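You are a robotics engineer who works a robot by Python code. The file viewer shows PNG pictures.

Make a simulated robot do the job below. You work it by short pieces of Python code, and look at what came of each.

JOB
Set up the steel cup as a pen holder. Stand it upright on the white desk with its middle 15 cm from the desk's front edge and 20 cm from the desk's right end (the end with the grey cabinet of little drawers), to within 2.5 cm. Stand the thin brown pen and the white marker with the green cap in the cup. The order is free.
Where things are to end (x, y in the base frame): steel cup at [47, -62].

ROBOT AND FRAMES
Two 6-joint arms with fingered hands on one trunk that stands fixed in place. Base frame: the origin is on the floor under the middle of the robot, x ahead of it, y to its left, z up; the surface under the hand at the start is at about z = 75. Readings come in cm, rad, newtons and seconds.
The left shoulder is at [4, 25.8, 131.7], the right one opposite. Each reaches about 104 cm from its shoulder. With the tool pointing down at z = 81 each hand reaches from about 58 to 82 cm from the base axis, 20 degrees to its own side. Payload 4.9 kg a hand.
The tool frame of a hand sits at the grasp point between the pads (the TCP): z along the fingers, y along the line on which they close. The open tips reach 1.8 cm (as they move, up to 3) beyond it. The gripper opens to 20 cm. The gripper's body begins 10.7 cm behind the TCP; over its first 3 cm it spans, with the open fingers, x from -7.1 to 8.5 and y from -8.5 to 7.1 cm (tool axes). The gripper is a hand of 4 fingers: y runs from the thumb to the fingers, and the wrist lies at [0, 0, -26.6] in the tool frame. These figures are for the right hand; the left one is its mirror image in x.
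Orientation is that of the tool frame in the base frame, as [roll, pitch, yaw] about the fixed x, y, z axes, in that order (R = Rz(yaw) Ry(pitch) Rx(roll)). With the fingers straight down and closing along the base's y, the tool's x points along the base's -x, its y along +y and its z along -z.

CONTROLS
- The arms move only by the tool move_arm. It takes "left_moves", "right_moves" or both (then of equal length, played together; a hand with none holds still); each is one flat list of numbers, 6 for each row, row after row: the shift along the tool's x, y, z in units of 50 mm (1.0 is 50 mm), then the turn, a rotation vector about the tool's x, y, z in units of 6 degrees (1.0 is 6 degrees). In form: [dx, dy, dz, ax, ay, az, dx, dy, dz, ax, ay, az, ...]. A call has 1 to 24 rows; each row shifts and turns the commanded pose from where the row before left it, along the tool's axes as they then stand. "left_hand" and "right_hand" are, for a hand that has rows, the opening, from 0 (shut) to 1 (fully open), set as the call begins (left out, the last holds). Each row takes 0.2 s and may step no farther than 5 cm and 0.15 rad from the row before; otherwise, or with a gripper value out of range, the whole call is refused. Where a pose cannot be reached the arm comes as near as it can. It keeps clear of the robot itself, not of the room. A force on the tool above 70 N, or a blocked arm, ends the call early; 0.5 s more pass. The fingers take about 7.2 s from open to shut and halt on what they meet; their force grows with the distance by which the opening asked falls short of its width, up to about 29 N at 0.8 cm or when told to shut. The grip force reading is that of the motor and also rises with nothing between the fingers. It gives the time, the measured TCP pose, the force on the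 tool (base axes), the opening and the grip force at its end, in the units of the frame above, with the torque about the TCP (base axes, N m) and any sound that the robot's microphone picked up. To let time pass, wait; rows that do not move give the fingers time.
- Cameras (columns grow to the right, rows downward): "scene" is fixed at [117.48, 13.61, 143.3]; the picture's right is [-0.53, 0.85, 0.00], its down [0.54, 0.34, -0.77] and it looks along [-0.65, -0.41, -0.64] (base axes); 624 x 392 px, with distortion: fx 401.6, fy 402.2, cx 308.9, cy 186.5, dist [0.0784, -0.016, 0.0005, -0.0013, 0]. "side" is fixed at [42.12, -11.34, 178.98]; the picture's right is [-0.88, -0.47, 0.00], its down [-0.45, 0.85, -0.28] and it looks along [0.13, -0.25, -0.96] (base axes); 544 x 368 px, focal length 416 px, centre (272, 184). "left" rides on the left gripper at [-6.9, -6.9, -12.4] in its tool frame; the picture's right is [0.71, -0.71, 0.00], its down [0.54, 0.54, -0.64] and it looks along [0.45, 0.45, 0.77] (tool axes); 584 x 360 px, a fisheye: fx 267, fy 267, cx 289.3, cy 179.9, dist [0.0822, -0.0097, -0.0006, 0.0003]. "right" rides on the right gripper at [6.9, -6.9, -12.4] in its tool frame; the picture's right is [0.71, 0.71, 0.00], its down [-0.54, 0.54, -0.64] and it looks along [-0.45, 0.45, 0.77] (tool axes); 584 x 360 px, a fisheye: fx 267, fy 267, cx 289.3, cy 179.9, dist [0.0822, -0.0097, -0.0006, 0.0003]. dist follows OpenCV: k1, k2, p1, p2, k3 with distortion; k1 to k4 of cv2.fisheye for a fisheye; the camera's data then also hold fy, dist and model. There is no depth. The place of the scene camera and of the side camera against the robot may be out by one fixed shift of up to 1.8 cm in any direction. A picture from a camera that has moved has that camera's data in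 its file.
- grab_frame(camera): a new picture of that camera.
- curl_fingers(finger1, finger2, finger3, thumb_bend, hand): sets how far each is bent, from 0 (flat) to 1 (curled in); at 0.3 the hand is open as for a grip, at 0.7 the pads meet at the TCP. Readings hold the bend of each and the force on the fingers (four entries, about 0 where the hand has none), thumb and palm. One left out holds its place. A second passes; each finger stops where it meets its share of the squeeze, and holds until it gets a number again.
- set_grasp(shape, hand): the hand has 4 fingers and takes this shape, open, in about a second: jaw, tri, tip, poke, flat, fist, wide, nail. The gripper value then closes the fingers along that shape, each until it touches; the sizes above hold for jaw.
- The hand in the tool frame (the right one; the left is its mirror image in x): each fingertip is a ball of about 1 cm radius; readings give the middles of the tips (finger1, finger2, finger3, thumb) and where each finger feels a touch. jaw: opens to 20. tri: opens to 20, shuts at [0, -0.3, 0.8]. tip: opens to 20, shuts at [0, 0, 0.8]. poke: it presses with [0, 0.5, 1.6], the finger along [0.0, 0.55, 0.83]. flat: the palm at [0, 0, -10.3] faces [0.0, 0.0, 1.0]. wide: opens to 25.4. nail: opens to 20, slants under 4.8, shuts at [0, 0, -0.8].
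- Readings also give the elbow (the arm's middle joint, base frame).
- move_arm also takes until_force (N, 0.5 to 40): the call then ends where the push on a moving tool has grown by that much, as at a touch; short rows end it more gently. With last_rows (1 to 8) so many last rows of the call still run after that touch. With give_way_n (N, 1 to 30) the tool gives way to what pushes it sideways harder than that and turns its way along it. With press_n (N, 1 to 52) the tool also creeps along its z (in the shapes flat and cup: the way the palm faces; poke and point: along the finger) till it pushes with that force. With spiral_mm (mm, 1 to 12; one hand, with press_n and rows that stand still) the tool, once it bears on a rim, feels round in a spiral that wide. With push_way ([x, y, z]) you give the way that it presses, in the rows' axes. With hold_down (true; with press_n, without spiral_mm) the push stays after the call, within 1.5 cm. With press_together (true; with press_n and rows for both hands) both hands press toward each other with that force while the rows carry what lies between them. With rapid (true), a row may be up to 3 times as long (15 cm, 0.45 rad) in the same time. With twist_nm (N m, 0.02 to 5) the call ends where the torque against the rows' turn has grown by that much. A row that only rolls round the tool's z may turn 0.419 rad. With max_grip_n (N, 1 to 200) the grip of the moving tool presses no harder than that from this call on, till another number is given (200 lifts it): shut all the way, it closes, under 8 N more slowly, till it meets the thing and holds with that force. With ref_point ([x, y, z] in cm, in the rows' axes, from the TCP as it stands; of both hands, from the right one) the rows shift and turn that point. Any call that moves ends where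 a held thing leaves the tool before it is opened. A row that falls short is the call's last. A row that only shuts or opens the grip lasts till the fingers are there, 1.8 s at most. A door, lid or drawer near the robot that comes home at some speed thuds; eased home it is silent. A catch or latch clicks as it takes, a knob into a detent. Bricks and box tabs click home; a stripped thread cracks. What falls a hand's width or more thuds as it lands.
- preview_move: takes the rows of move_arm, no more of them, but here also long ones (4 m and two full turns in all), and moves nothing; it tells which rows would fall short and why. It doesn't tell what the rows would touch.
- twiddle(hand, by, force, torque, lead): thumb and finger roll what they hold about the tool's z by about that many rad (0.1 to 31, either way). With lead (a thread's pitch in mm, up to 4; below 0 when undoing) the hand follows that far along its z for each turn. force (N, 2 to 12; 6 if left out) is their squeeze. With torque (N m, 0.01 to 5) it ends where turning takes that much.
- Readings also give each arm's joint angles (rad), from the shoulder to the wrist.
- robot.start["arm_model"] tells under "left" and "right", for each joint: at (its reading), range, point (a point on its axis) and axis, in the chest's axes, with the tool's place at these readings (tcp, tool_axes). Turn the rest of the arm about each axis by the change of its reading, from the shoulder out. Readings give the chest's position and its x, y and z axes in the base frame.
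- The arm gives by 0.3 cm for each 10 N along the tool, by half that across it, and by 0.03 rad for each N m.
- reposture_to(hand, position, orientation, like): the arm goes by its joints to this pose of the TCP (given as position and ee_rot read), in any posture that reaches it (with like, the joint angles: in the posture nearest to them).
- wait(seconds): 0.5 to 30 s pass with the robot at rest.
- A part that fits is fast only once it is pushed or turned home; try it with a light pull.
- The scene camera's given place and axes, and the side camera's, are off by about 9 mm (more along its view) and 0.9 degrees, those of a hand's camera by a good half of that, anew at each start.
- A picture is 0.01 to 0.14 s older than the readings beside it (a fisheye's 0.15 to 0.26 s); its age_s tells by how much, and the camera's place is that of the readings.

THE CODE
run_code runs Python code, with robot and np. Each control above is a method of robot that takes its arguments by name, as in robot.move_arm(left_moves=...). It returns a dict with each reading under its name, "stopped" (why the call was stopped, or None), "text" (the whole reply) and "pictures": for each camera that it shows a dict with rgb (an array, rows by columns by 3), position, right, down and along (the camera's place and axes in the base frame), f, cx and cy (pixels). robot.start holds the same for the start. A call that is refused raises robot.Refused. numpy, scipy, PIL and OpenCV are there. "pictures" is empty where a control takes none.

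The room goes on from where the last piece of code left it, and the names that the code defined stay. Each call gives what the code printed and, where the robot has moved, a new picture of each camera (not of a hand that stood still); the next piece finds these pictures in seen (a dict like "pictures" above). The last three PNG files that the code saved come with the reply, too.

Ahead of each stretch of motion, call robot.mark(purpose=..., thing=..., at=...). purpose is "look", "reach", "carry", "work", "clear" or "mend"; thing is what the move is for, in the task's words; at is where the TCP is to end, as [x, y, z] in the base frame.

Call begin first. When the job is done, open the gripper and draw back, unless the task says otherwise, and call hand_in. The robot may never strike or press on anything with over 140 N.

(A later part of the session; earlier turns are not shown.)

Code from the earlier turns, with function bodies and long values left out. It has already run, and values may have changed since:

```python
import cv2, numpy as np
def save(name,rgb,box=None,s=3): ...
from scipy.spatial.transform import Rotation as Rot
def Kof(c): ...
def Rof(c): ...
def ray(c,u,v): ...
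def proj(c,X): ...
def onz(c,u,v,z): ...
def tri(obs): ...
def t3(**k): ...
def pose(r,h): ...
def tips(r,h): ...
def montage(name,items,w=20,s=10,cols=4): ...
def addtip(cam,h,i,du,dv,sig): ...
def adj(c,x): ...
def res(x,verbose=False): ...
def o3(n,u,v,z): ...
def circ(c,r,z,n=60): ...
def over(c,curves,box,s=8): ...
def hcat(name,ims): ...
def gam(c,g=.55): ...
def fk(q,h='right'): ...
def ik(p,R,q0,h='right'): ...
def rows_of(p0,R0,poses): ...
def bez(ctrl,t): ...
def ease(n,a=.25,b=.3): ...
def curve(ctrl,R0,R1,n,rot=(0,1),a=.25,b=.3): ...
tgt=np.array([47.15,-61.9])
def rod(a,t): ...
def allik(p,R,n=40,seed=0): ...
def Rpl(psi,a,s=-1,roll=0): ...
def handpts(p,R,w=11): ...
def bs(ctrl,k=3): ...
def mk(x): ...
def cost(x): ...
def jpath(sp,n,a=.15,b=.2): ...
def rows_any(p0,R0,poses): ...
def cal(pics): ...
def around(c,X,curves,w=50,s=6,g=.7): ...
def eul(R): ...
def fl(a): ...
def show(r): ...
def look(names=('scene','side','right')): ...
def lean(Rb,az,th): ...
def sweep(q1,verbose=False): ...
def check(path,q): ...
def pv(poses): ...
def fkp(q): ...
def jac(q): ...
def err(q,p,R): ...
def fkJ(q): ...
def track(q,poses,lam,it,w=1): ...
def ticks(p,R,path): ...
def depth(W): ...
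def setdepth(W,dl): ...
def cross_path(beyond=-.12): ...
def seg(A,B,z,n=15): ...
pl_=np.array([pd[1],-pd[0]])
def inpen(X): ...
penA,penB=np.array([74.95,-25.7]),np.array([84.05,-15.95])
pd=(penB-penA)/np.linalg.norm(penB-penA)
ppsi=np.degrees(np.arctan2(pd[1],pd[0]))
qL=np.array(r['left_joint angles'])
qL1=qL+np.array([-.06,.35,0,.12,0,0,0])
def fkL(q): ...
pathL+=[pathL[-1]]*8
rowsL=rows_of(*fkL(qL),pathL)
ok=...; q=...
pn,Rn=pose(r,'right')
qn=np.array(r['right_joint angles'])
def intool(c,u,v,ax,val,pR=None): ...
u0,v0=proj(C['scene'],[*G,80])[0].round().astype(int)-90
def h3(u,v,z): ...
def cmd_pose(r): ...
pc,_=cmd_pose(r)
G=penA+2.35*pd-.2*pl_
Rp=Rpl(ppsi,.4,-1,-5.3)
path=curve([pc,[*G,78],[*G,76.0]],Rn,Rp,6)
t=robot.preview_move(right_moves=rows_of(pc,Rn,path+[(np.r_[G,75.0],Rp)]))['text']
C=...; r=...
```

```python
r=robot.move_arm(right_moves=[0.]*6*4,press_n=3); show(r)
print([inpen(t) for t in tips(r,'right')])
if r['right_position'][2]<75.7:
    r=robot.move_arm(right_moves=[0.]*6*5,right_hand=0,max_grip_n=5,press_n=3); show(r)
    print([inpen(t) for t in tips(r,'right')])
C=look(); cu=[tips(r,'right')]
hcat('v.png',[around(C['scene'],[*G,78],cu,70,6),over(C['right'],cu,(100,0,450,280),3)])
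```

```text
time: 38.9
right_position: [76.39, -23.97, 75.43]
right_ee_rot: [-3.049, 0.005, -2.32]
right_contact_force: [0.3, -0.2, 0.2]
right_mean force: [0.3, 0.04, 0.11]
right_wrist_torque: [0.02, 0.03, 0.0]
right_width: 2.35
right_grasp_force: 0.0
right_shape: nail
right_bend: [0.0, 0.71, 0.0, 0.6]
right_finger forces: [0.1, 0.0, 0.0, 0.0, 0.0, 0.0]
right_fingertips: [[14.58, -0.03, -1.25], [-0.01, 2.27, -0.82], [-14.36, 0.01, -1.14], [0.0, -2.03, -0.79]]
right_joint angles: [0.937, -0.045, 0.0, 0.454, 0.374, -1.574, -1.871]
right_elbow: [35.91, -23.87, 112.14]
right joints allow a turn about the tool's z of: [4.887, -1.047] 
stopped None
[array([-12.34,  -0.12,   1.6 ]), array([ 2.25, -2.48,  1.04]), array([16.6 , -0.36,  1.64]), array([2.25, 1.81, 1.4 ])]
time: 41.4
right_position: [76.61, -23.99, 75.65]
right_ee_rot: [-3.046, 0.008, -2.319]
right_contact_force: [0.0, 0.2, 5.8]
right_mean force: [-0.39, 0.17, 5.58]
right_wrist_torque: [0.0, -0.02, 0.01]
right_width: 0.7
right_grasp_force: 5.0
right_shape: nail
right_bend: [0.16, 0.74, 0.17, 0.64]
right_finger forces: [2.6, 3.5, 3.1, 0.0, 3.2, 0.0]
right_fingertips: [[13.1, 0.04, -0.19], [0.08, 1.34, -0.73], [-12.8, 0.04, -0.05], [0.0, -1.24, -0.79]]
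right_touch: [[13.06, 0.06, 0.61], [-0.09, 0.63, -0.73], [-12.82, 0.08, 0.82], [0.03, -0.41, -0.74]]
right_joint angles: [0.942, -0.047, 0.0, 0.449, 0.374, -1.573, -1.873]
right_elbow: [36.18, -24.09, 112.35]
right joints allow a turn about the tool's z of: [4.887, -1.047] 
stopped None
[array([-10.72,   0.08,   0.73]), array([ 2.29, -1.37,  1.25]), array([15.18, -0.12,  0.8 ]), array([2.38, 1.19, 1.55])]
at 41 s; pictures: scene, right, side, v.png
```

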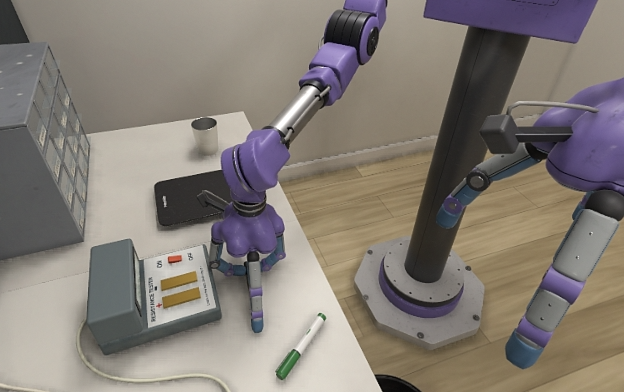

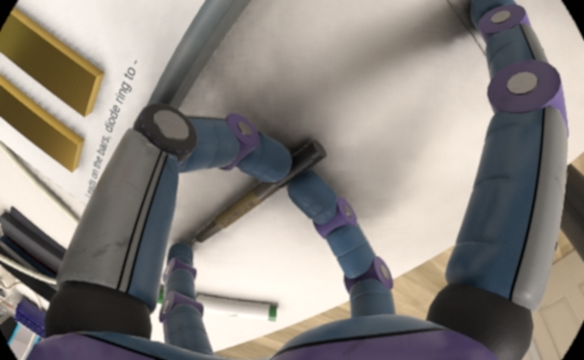

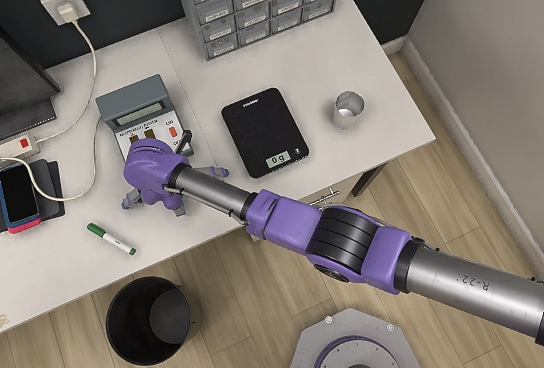

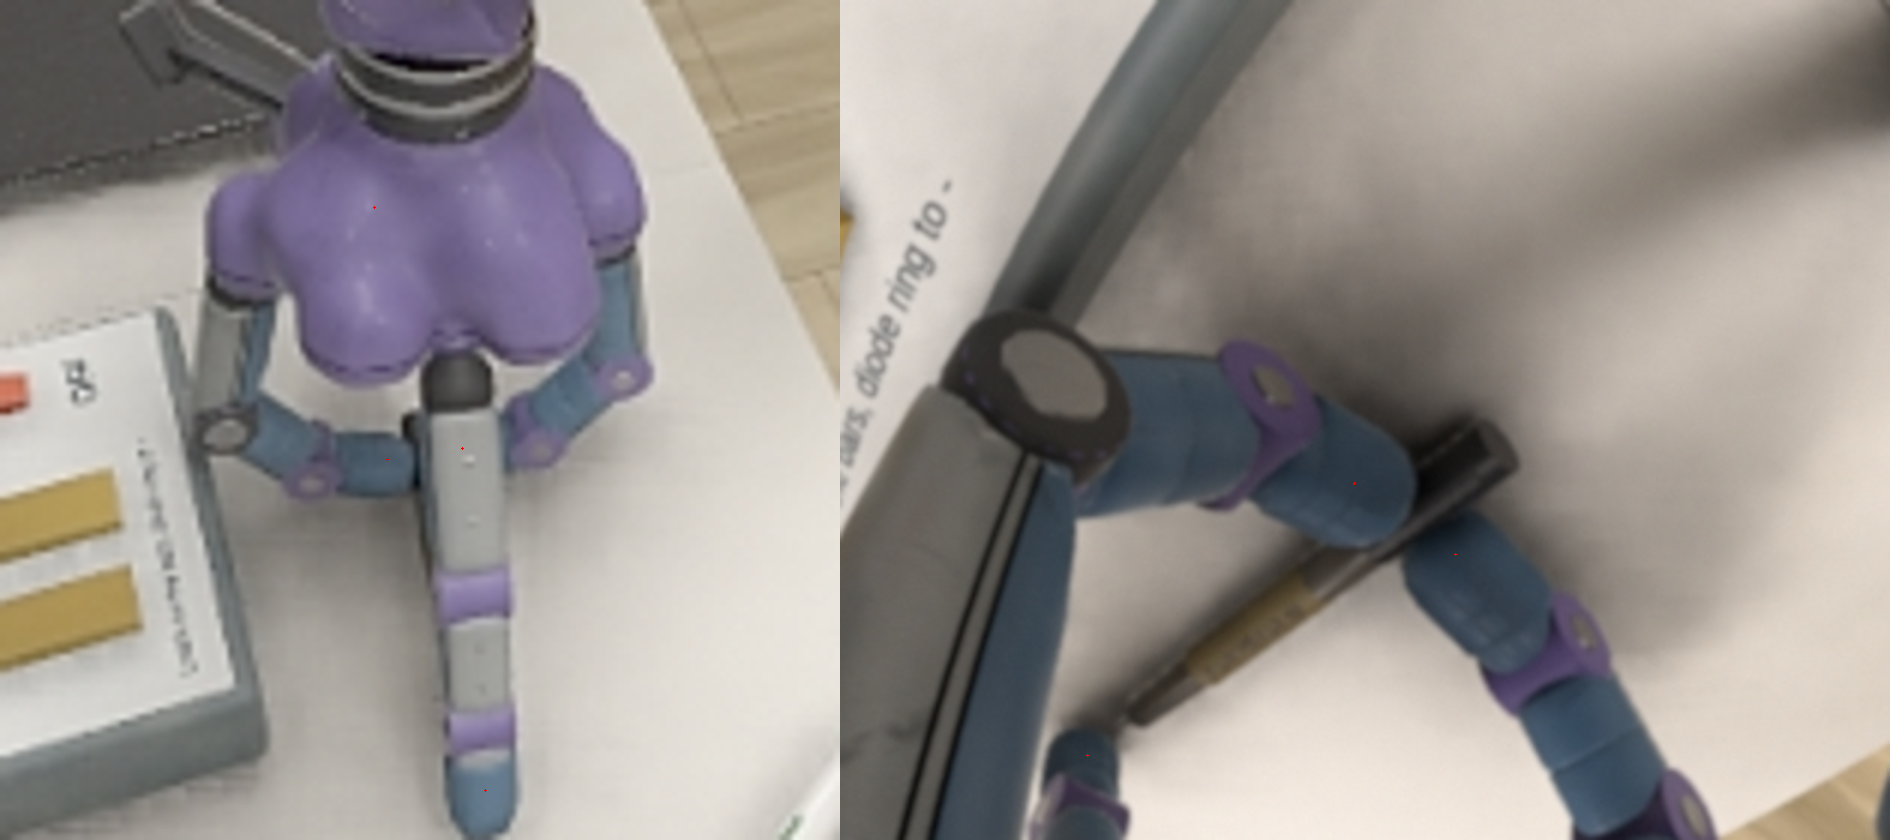

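```python
r=robot.curl_fingers(finger1=0,finger3=0,hand='right'); show(r)
print([inpen(t) for t in tips(r,'right')])
C=look(); cu=[tips(r,'right')]
hcat('v.png',[around(C['scene'],[*G,78],cu,70,6),over(C['right'],cu,(100,0,450,280),3)])
```

```text
time: 42.6
right_position: [76.54, -23.85, 75.38]
right_ee_rot: [-3.049, 0.007, -2.319]
right_contact_force: [1.2, 0.7, 0.5]
right_mean force: [0.15, -0.11, 2.16]
right_wrist_torque: [0.04, 0.0, 0.04]
right_width: 12.48
right_grasp_force: 3.7
right_shape: fingers
right_bend: [0.05, 0.74, 0.11, 0.64]
right_finger forces: [0.0, 3.6, 0.0, 0.0, 3.6, 0.0]
right_fingertips: [[13.94, 0.04, -0.92], [0.08, 1.34, -0.73], [-13.77, 0.0, -0.67], [0.0, -1.24, -0.79]]
right_touch: [-, [0.03, 0.53, -0.71], -, [0.01, -0.42, -0.67]]
right_joint angles: [0.941, -0.045, 0.0, 0.443, 0.37, -1.566, -1.874]
right_elbow: [36.18, -24.09, 112.35] 
stopped None
[array([-11.51,  -0.12,   1.19]), array([ 2.35, -1.51,  0.98]), array([16.2 , -0.29,  1.14]), array([2.43, 1.05, 1.28])]
at 43 s; pictures: scene, right, side, v.png
```

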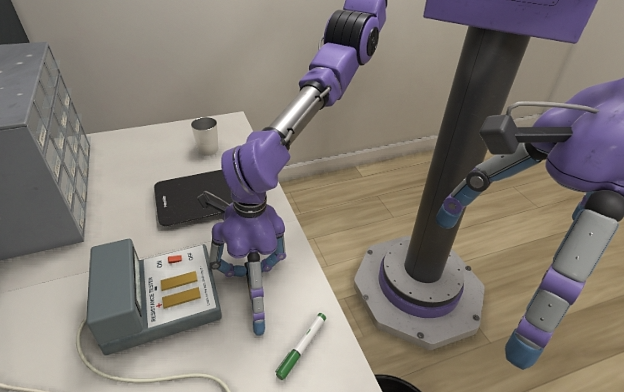

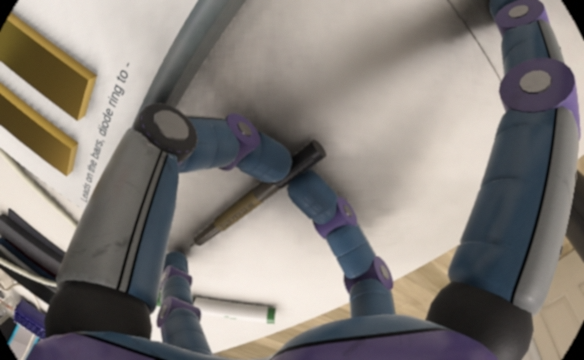

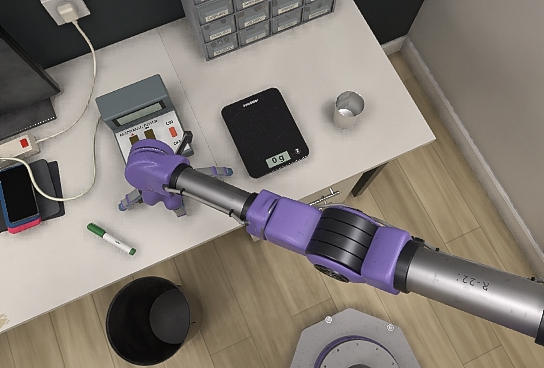

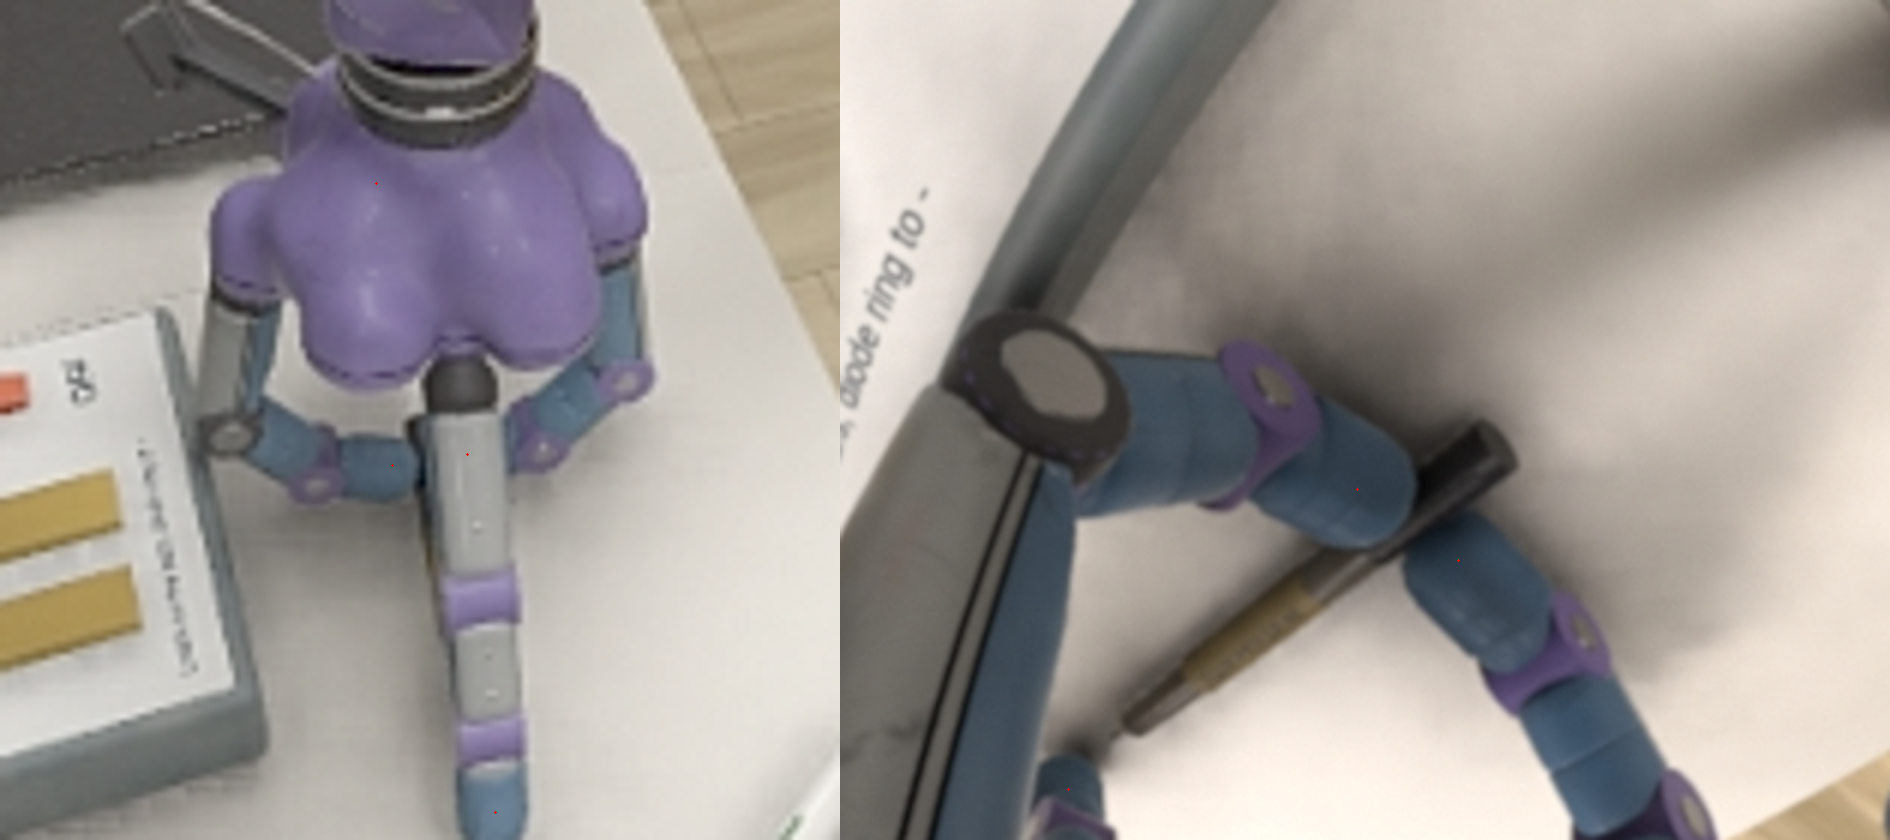

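```python
pn,Rn=pose(r,'right')
robot.mark(purpose='carry',thing='thin brown pen',at=[47.2,-64,88])
r=robot.move_arm(right_moves=rows_of(pn,Rn,[(pn+[0,0,h],Rn) for h in (.6,1.4,2.2,3.0,4.0,5.0)])); show(r)
pn,Rn=pose(r,'right')
C=look(); cu=[tips(r,'right')]
hcat('v.png',[around(C['scene'],pn,cu,70,6),over(C['right'],cu,(100,0,450,280),3)])
```

```text
time: 44.3
right_position: [76.5, -23.83, 80.41]
right_ee_rot: [-3.046, 0.008, -2.32]
right_contact_force: [-0.4, -0.6, -0.5]
right_wrist_torque: [-0.01, -0.03, -0.01]
right_width: 12.5
right_grasp_force: 3.4
right_shape: fingers
right_bend: [0.04, 0.74, 0.0, 0.64]
right_finger forces: [0.1, 3.5, 0.1, 0.0, 3.4, 0.1]
right_fingertips: [[13.98, 0.0, -0.92], [0.08, 1.34, -0.73], [-13.96, -0.02, -0.95], [0.0, -1.24, -0.79]]
right_touch: [-, [0.04, 0.67, -0.68], -, [-0.01, -0.41, -0.56]]
right_joint angles: [0.88, -0.049, 0.0, 0.686, 0.471, -1.805, -1.787]
right_elbow: [34.54, -23.76, 110.27]
right joints allow a turn about the tool's z of: [4.712, -1.222] 
stopped None
at 44 s; pictures: scene, right, side, v.png
```

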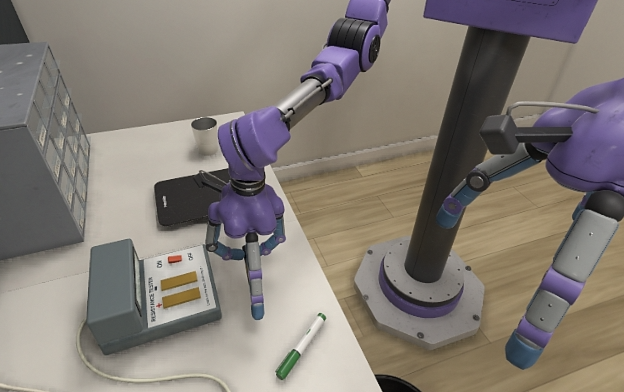

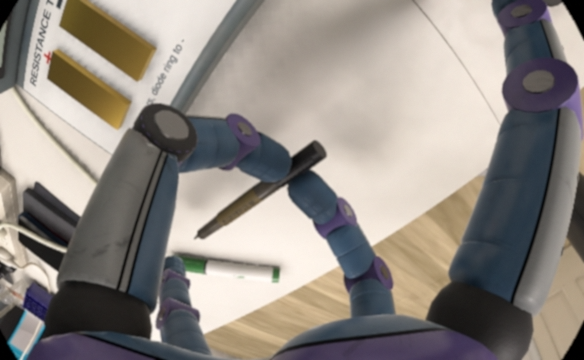

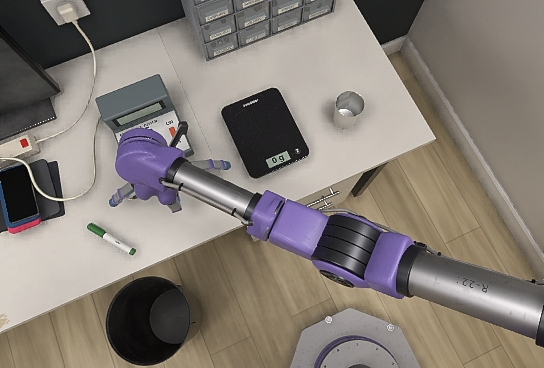

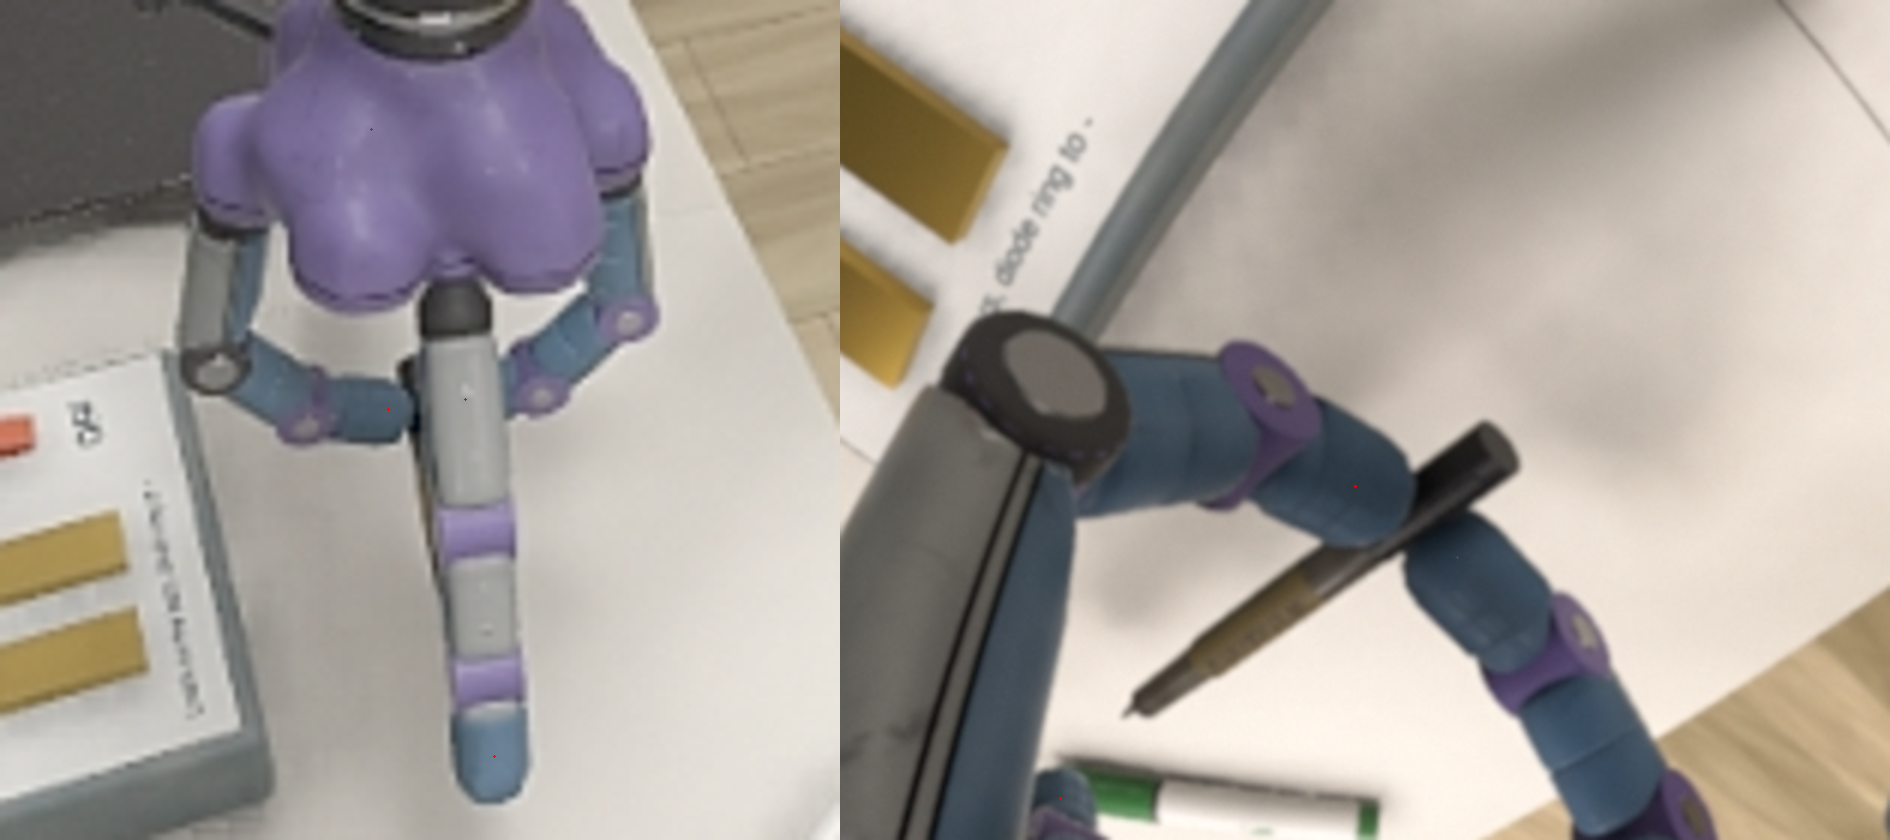

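```python
qn=np.array(r['right_joint angles'])
def hv(u,v): return 100+(u-840)/3-.5, v/3-.5
for yy in (-.2,.08,.3):
    a=intool(C['right'],*hv(1498,446),1,yy); b=intool(C['right'],*hv(1123,716),1,yy); print(yy,a,b,np.linalg.norm(a-b))
print('before',intool(C['right'],*hv(1114,741),1,.08))
cup1=tri([(C['scene'],204,123.3),(C['side'],349,104)]);print(cup1)
cu=[circ(tgt,3.55,83.85),circ(tgt,2.9,75)]
hcat('cup.png',[around(C['scene'],[*tgt,80],cu,35,10),around(C['side'],[*tgt,80],cu,35,10)])
for psi in (75,85,95,105):
  for a in (-55,-65,-75):
    h=np.array([np.cos(np.radians(psi)),np.sin(np.radians(psi))])
    print(psi,a,[ (ik(np.r_[tgt-2*h,z],Rpl(psi,a),[0,.43,0,1.69,0,-2.05,-2.5])) for z in (88.5,98)])
```

```text
-0.2 [ 2.44 -0.2  -0.98] [-10.42  -0.2    0.12] 12.913877630204443
0.08 [ 2.26  0.08 -0.49] [-11.17   0.08   0.66] 13.47532894110986
0.3 [ 2.11  0.3  -0.1 ] [-11.75   0.3    1.09] 13.916469256821257
before [-11.3    0.08  -0.12]
(array([ 47.18, -61.85,  84.03]), [0.01, 0.01])
75 -55 [(array([ 0.16,  0.45,  0.  ,  1.61,  0.41, -2.46, -2.19]), np.float64(2.160803191369077e-13)), (array([ 0.22,  0.53,  0.  ,  1.75,  0.79, -2.86, -1.98]), np.float64(0.4244545122476425))]
75 -65 [(array([ 0.17,  0.35,  0.  ,  1.53,  0.07, -2.35, -2.28]), np.float64(1.0613863074173218e-12)), (array([ 0.21,  0.43,  0.  ,  1.7 ,  0.31, -2.64, -2.23]), np.float64(4.061807884956445e-14))]
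75 -75 [(array([ 0.18,  0.29,  0.  ,  1.43, -0.22, -2.25, -2.31]), np.float64(3.719020436122602e-13)), (array([ 0.19,  0.35,  0.  ,  1.63, -0.07, -2.45, -2.38]), np.float64(2.5916454258726484e-13))]
85 -55 [(array([ 0.06,  0.49,  0.  ,  1.72,  0.34, -2.28, -2.39]), np.float64(3.134323105416408e-14)), (array([ 0.12,  0.6 ,  0.  ,  1.87,  0.69, -2.64, -2.22]), np.float64(2.8364943418744925e-13))]
85 -65 [(array([ 0.06,  0.39,  0.  ,  1.66, -0.01, -2.16, -2.47]), np.float64(9.94709098189742e-12)), (array([ 0.1 ,  0.48,  0.  ,  1.83,  0.23, -2.43, -2.43]), np.float64(5.6280234763397475e-14))]
85 -75 [(array([ 0.06,  0.31,  0.  ,  1.57, -0.31, -2.05, -2.48]), np.float64(4.811480264572851e-14)), (array([ 0.08,  0.39,  0.  ,  1.77, -0.15, -2.25, -2.55]), np.float64(3.843490965599172e-14))]
95 -55 [(array([-0.04,  0.56,  0.  ,  1.82,  0.32, -2.11, -2.53]), np.float64(3.007695803724587e-14)), (array([ 0.01,  0.71,  0.  ,  1.97,  0.67, -2.43, -2.37]), np.float64(4.4975596792661314e-14))]
95 -65 [(array([-0.05,  0.44,  0.  ,  1.77, -0.04, -1.98, -2.6 ]), np.float64(6.3402771406417795e-12)), (array([-0.01,  0.57,  0.  ,  1.94,  0.24, -2.26, -2.55]), np.float64(5.4133453848110464e-14))]
95 -75 [(array([-0.06,  0.35,  0.  ,  1.69, -0.36, -1.87, -2.61]), np.float64(3.0938045638625776e-14)), (array([-0.04,  0.46,  0.  ,  1.89, -0.15, -2.08, -2.66]), np.float64(2.0019710741789954e-12))]
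105 -55 [(array([-0.16,  0.66,  0.  ,  1.9 ,  0.33, -1.93, -2.64]), np.float64(3.693983015373702e-11)), (array([-0.12,  0.89,  0.  ,  2.06,  0.71, -2.21, -2.44]), np.float64(5.653462482803154e-14))]
105 -65 [(array([-0.17,  0.53,  0.  ,  1.86, -0.03, -1.81, -2.7 ]), np.float64(3.394607191851349e-14)), (array([-0.14,  0.72,  0.  ,  2.04,  0.29, -2.1 , -2.6 ]), np.float64(1.819960052027035e-11))]
105 -75 [(array([-0.18,  0.42,  0.  ,  1.79, -0.37, -1.69, -2.69]), np.float64(7.338041567047643e-11)), (array([-0.17,  0.57,  0.  ,  1.99, -0.1 , -1.93, -2.7 ]), np.float64(1.8238685716326297e-14))]
at 44 s; pictures: cup.png
```

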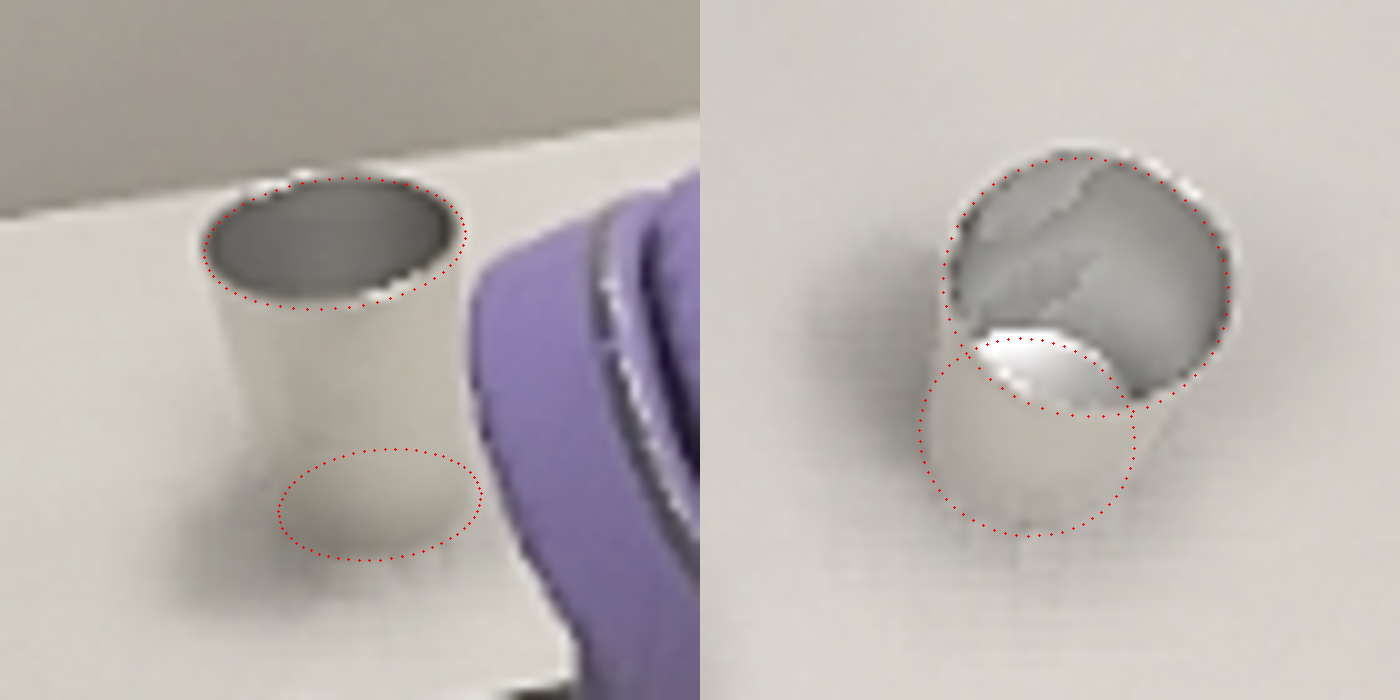

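```python
cup1=np.array([47.1,-62.05]); H=np.array([0,1.,0]); Ri=Rpl(90,-60); ppre=np.r_[cup1,96.2]-2.1*H
qpre,_=ik(ppre,Ri,[0,.43,0,1.69,0,-2.05,-2.5]); qa,_=ik(pn,Rn,qn); print(qpre)
ptip=np.array([-11.17,.08,.66]); f3=np.array(r['right_fingertips'][2])
def report(path,q,pts):
    for p,R in path:
        q,e_=ik(p,R,q); print(p,q,round(e_,2),*[p+R@a for a in pts])
path=curve([pn,pn+[-2,0,6],[55,-42,96],ppre+[0,8,.5],ppre],Rn,Ri,20,rot=(.03,.95),a=.2)
report(path,qn,[ptip,f3]); print(pv(path))
```

```text
[ 0.04  0.57  0.    1.88  0.39 -2.37 -2.43]
[ 76.33 -23.86  80.83] [ 0.87 -0.05  0.    0.72  0.48 -1.83 -1.78] 0.0 [ 83.93 -15.67  80.26] [ 85.78 -13.6   81.89]
[ 75.64 -24.22  81.95] [ 0.83 -0.05  0.    0.8   0.51 -1.9  -1.75] 0.0 [ 83.22 -16.01  81.34] [ 85.07 -13.93  82.96]
[ 74.26 -25.22  83.48] [ 0.8  -0.05  0.    0.9   0.53 -2.02 -1.73] 0.0 [ 81.59 -16.84  82.34] [ 83.41 -14.64  83.83]
[ 72.21 -26.94  85.23] [ 0.75 -0.05  0.    1.02  0.55 -2.17 -1.71] 0.0 [ 79.16 -18.37  83.35] [ 80.93 -16.01  84.65]
[ 69.83 -29.14  86.92] [ 0.7  -0.05  0.    1.14  0.57 -2.32 -1.7 ] 0.0 [ 76.3  -20.42  84.21] [ 78.01 -17.9   85.27]
[ 67.45 -31.48  88.41] [ 0.65 -0.05  0.    1.25  0.59 -2.45 -1.71] 0.0 [ 73.42 -22.7   84.87] [ 75.03 -20.04  85.69]
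[ 65.09 -33.94  89.74] [ 0.6  -0.03  0.    1.35  0.6  -2.57 -1.73] 0.0 [ 70.52 -25.18  85.39] [ 72.04 -22.39  85.97]
[ 62.77 -36.49  90.95] [ 0.55 -0.02  0.    1.44  0.6  -2.65 -1.76] 0.0 [ 67.64 -27.83  85.81] [ 69.04 -24.95  86.14]
[ 60.49 -39.13  92.04] [ 0.5   0.    0.    1.52  0.58 -2.71 -1.82] 0.0 [ 64.77 -30.65  86.14] [ 66.05 -27.69  86.22]
[ 58.26 -41.86  93.03] [ 0.45  0.03  0.    1.6   0.54 -2.74 -1.9 ] 0.0 [ 61.95 -33.63  86.4 ] [ 63.09 -30.62  86.23]
[ 56.1  -44.68  93.9 ] [ 0.39  0.06  0.    1.68  0.48 -2.73 -2.01] 0.0 [ 59.19 -36.79  86.6 ] [ 60.18 -33.75  86.18]
[ 54.04 -47.6   94.67] [ 0.34  0.11  0.    1.75  0.42 -2.69 -2.12] 0.0 [ 56.51 -40.12  86.72] [ 57.35 -37.08  86.06]
[ 52.09 -50.63  95.31] [ 0.27  0.17  0.    1.8   0.37 -2.64 -2.23] 0.0 [ 53.95 -43.62  86.78] [ 54.62 -40.6   85.88]
[ 50.31 -53.78  95.81] [ 0.21  0.25  0.    1.85  0.34 -2.57 -2.33] 0.0 [ 51.56 -47.32  86.76] [ 52.06 -44.35  85.63]
[ 48.88 -56.8   96.13] [ 0.15  0.33  0.    1.88  0.32 -2.51 -2.4 ] 0.0 [ 49.58 -50.89  86.65] [ 49.92 -47.98  85.32]
[ 47.93 -59.37  96.28] [ 0.1   0.41  0.    1.9   0.31 -2.45 -2.44] 0.0 [ 48.19 -53.95  86.49] [ 48.4  -51.1   84.99]
[ 47.4  -61.43  96.3 ] [ 0.06  0.47  0.    1.9   0.29 -2.39 -2.48] 0.0 [ 47.32 -56.42  86.29] [ 47.42 -53.63  84.68]
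[ 47.16 -62.93  96.26] [ 0.05  0.53  0.    1.89  0.35 -2.39 -2.45] 0.0 [ 47.08 -57.92  86.26] [ 47.18 -55.13  84.65]
[ 47.1  -63.85  96.22] [ 0.04  0.56  0.    1.88  0.38 -2.38 -2.44] 0.0 [ 47.02 -58.83  86.21] [ 47.12 -56.04  84.6 ]
[ 47.1  -64.15  96.2 ] [ 0.04  0.57  0.    1.88  0.39 -2.37 -2.43] 0.0 [ 47.02 -59.14  86.2 ] [ 47.12 -56.35  84.59]
every row is in reach
at 44 s; pictures: scene, side
```

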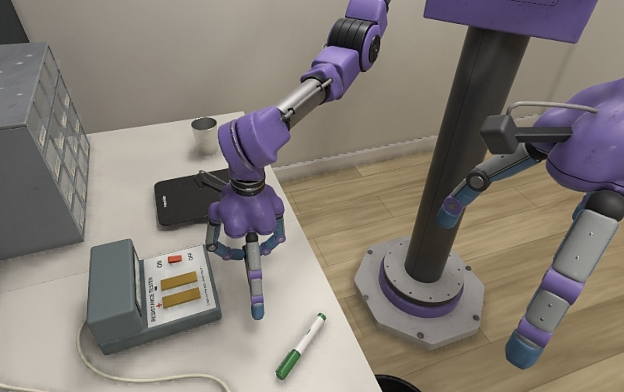

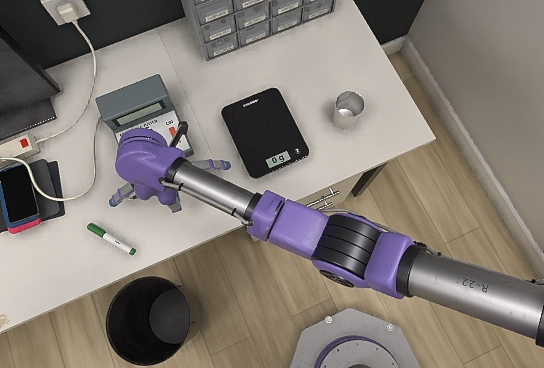

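```python
r=robot.move_arm(right_moves=rows_of(pn,Rn,path)); show(r)
pn,Rn=pose(r,'right'); qn=np.array(r['right_joint angles'])
C=look(); cu=[circ(cup1,3.55,83.95),tips(r,'right'),[pn+Rn@ptip]]
hcat('v.png',[around(C['scene'],[*cup1,88],cu,60,7),around(C['side'],[*cup1,88],cu,60,7)])
hcat('h.png',[over(C['right'],cu,(0,0,584,360),3)])
```

```text
time: 48.6
right_position: [47.07, -64.27, 96.11]
right_ee_rot: [3.134, -1.046, -1.57]
right_contact_force: [-0.2, 0.4, 0.1]
right_wrist_torque: [0.01, 0.02, -0.01]
right_width: 12.51
right_grasp_force: 4.1
right_shape: fingers
right_bend: [0.03, 0.74, 0.0, 0.64]
right_finger forces: [0.0, 3.5, 0.1, 0.0, 3.3, 0.0]
right_fingertips: [[13.98, 0.0, -0.92], [0.08, 1.34, -0.73], [-14.07, 0.04, -0.87], [0.0, -1.24, -0.79]]
right_touch: [-, [-0.05, 0.58, -0.75], -, [-0.05, -0.34, -0.69]]
right_joint angles: [0.044, 0.569, 0.0, 1.873, 0.393, -2.375, -2.431]
right_elbow: [8.92, -45.62, 100.42]
right joints allow a turn about the tool's z of: [5.411, -0.524] 
stopped None
at 49 s; pictures: scene, right, side, v.png, h.png
```

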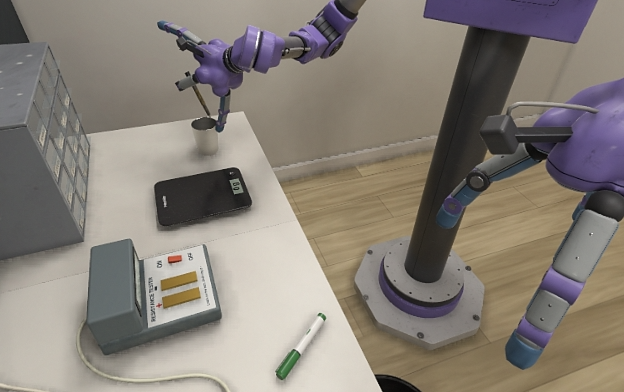

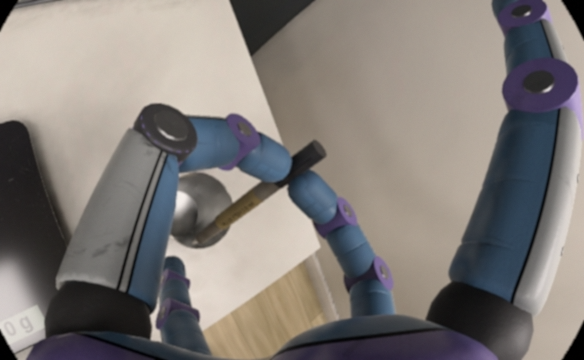

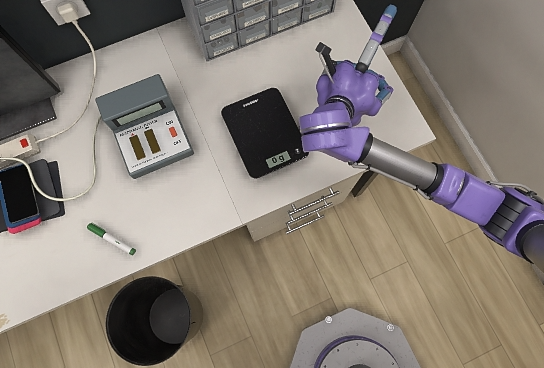

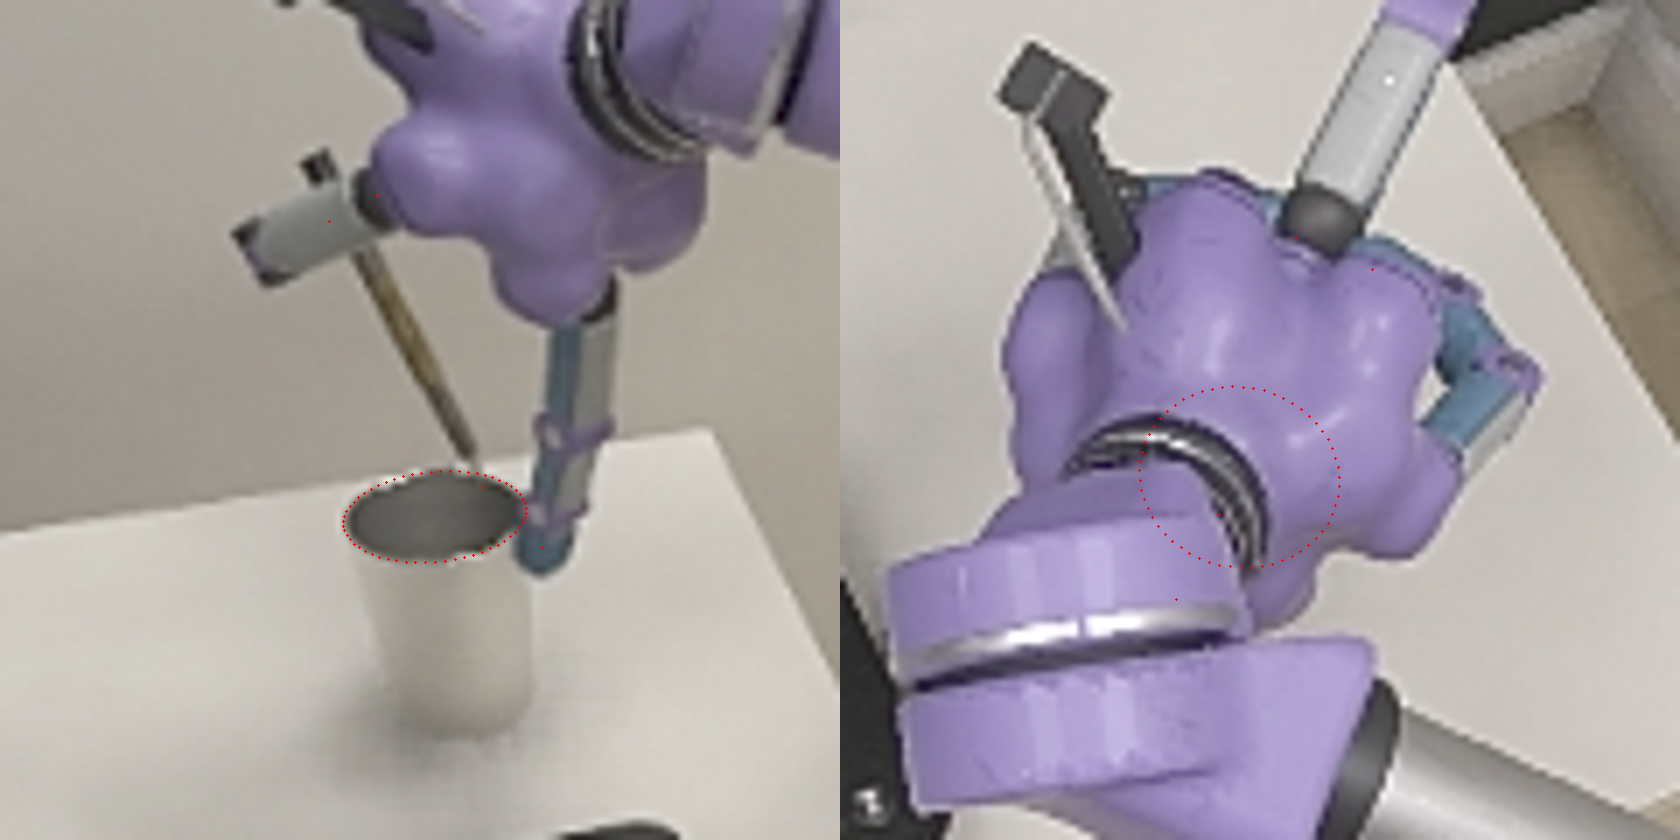

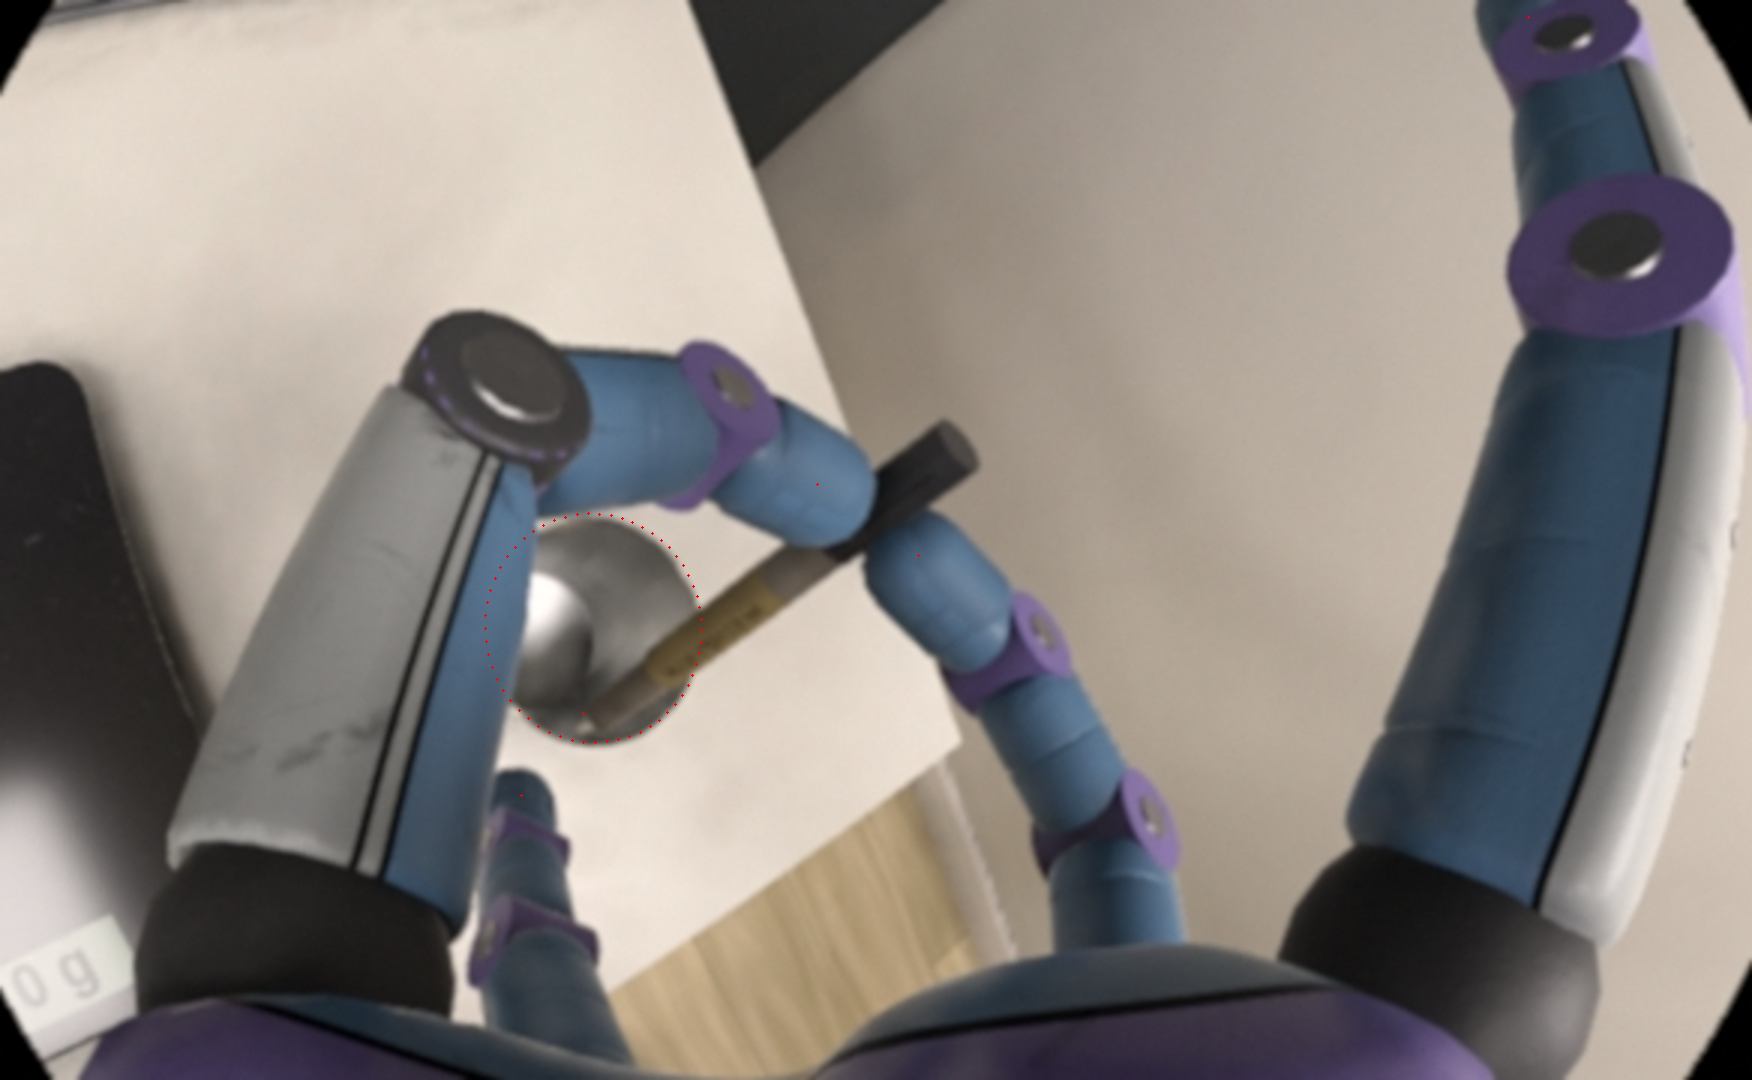

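```python
ptip=intool(C['right'],578/3-.5,733/3-.5,1,.08); f3=np.array(r['right_fingertips'][2]); print(ptip,pn+Rn@ptip)
pc,_=cmd_pose(r); print(pc)
pin=np.r_[cup1,88.3]-3.1*H
path=[(np.r_[cup1,z]+h*H,Ri) for h,z in [(-2.4,95.7),(-2.62,94.8),(-2.7,93.6),(-2.8,92.3),(-2.9,91),(-3,89.8),(-3.06,88.8),(-3.1,88.3)]]
report(path,qn,[ptip,f3])
if pv(path).startswith('every'):
    robot.mark(purpose='carry',thing='thin brown pen',at=fl(pin))
    r=robot.move_arm(right_moves=rows_of(pc,Rn,path)); show(r)
    pn,Rn=pose(r,'right'); qn=np.array(r['right_joint angles'])
    C=look(); cu=[circ(cup1,3.55,83.95),tips(r,'right'),[pn+Rn@ptip]]
    hcat('v.png',[around(C['scene'],[*cup1,84],cu,60,7),over(C['right'],cu,(100,50,450,330),3)])
```

```text
[-11.15   0.08  -0.01] [ 46.99 -58.67  86.46]
[ 47.03 -64.24  96.16]
[ 47.1  -64.45  95.7 ] [ 0.04  0.57  0.    1.87  0.38 -2.35 -2.44] 0.0 [ 47.02 -58.87  86.05] [ 47.06 -56.66  83.95]
[ 47.1  -64.67  94.8 ] [ 0.03  0.57  0.    1.85  0.35 -2.32 -2.45] 0.0 [ 47.02 -59.09  85.15] [ 47.06 -56.88  83.05]
[ 47.1  -64.75  93.6 ] [ 0.02  0.55  0.    1.83  0.32 -2.28 -2.46] 0.0 [ 47.02 -59.17  83.95] [ 47.06 -56.96  81.85]
[ 47.1  -64.85  92.3 ] [ 0.02  0.54  0.    1.81  0.28 -2.24 -2.47] 0.0 [ 47.02 -59.27  82.65] [ 47.06 -57.06  80.55]
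[ 47.1  -64.95  91.  ] [ 0.01  0.52  0.    1.79  0.24 -2.2  -2.48] 0.0 [ 47.02 -59.37  81.35] [ 47.06 -57.16  79.25]
[ 47.1  -65.05  89.8 ] [ 0.01  0.51  0.    1.76  0.21 -2.16 -2.49] 0.0 [ 47.02 -59.47  80.15] [ 47.06 -57.26  78.05]
[ 47.1  -65.11  88.8 ] [ 0.    0.5   0.    1.74  0.18 -2.13 -2.5 ] 0.0 [ 47.02 -59.53  79.15] [ 47.06 -57.32  77.05]
[ 47.1  -65.15  88.3 ] [ 0.    0.49  0.    1.73  0.17 -2.11 -2.5 ] 0.0 [ 47.02 -59.57  78.65] [ 47.06 -57.36  76.55]
time: 50.6
right_position: [47.06, -65.13, 88.35]
right_ee_rot: [3.133, -1.047, -1.561]
right_contact_force: [0.0, 0.2, 0.4]
right_wrist_torque: [-0.02, -0.01, 0.02]
right_width: 12.51
right_grasp_force: 3.2
right_shape: fingers
right_bend: [0.03, 0.74, 0.0, 0.64]
right_finger forces: [0.0, 3.5, 0.0, 0.0, 3.2, 0.0]
right_fingertips: [[13.98, 0.0, -0.92], [0.08, 1.34, -0.73], [-14.07, 0.04, -0.87], [0.0, -1.24, -0.79]]
right_touch: [-, [0.1, 0.59, -0.64], -, [-0.06, -0.43, -0.67]]
right_joint angles: [-0.002, 0.499, 0.0, 1.733, 0.171, -2.112, -2.506]
right_elbow: [7.35, -43.78, 98.79]
right joints allow a turn about the tool's z of: [5.411, -0.349] 
stopped None
at 51 s; pictures: scene, right, side, v.png
```

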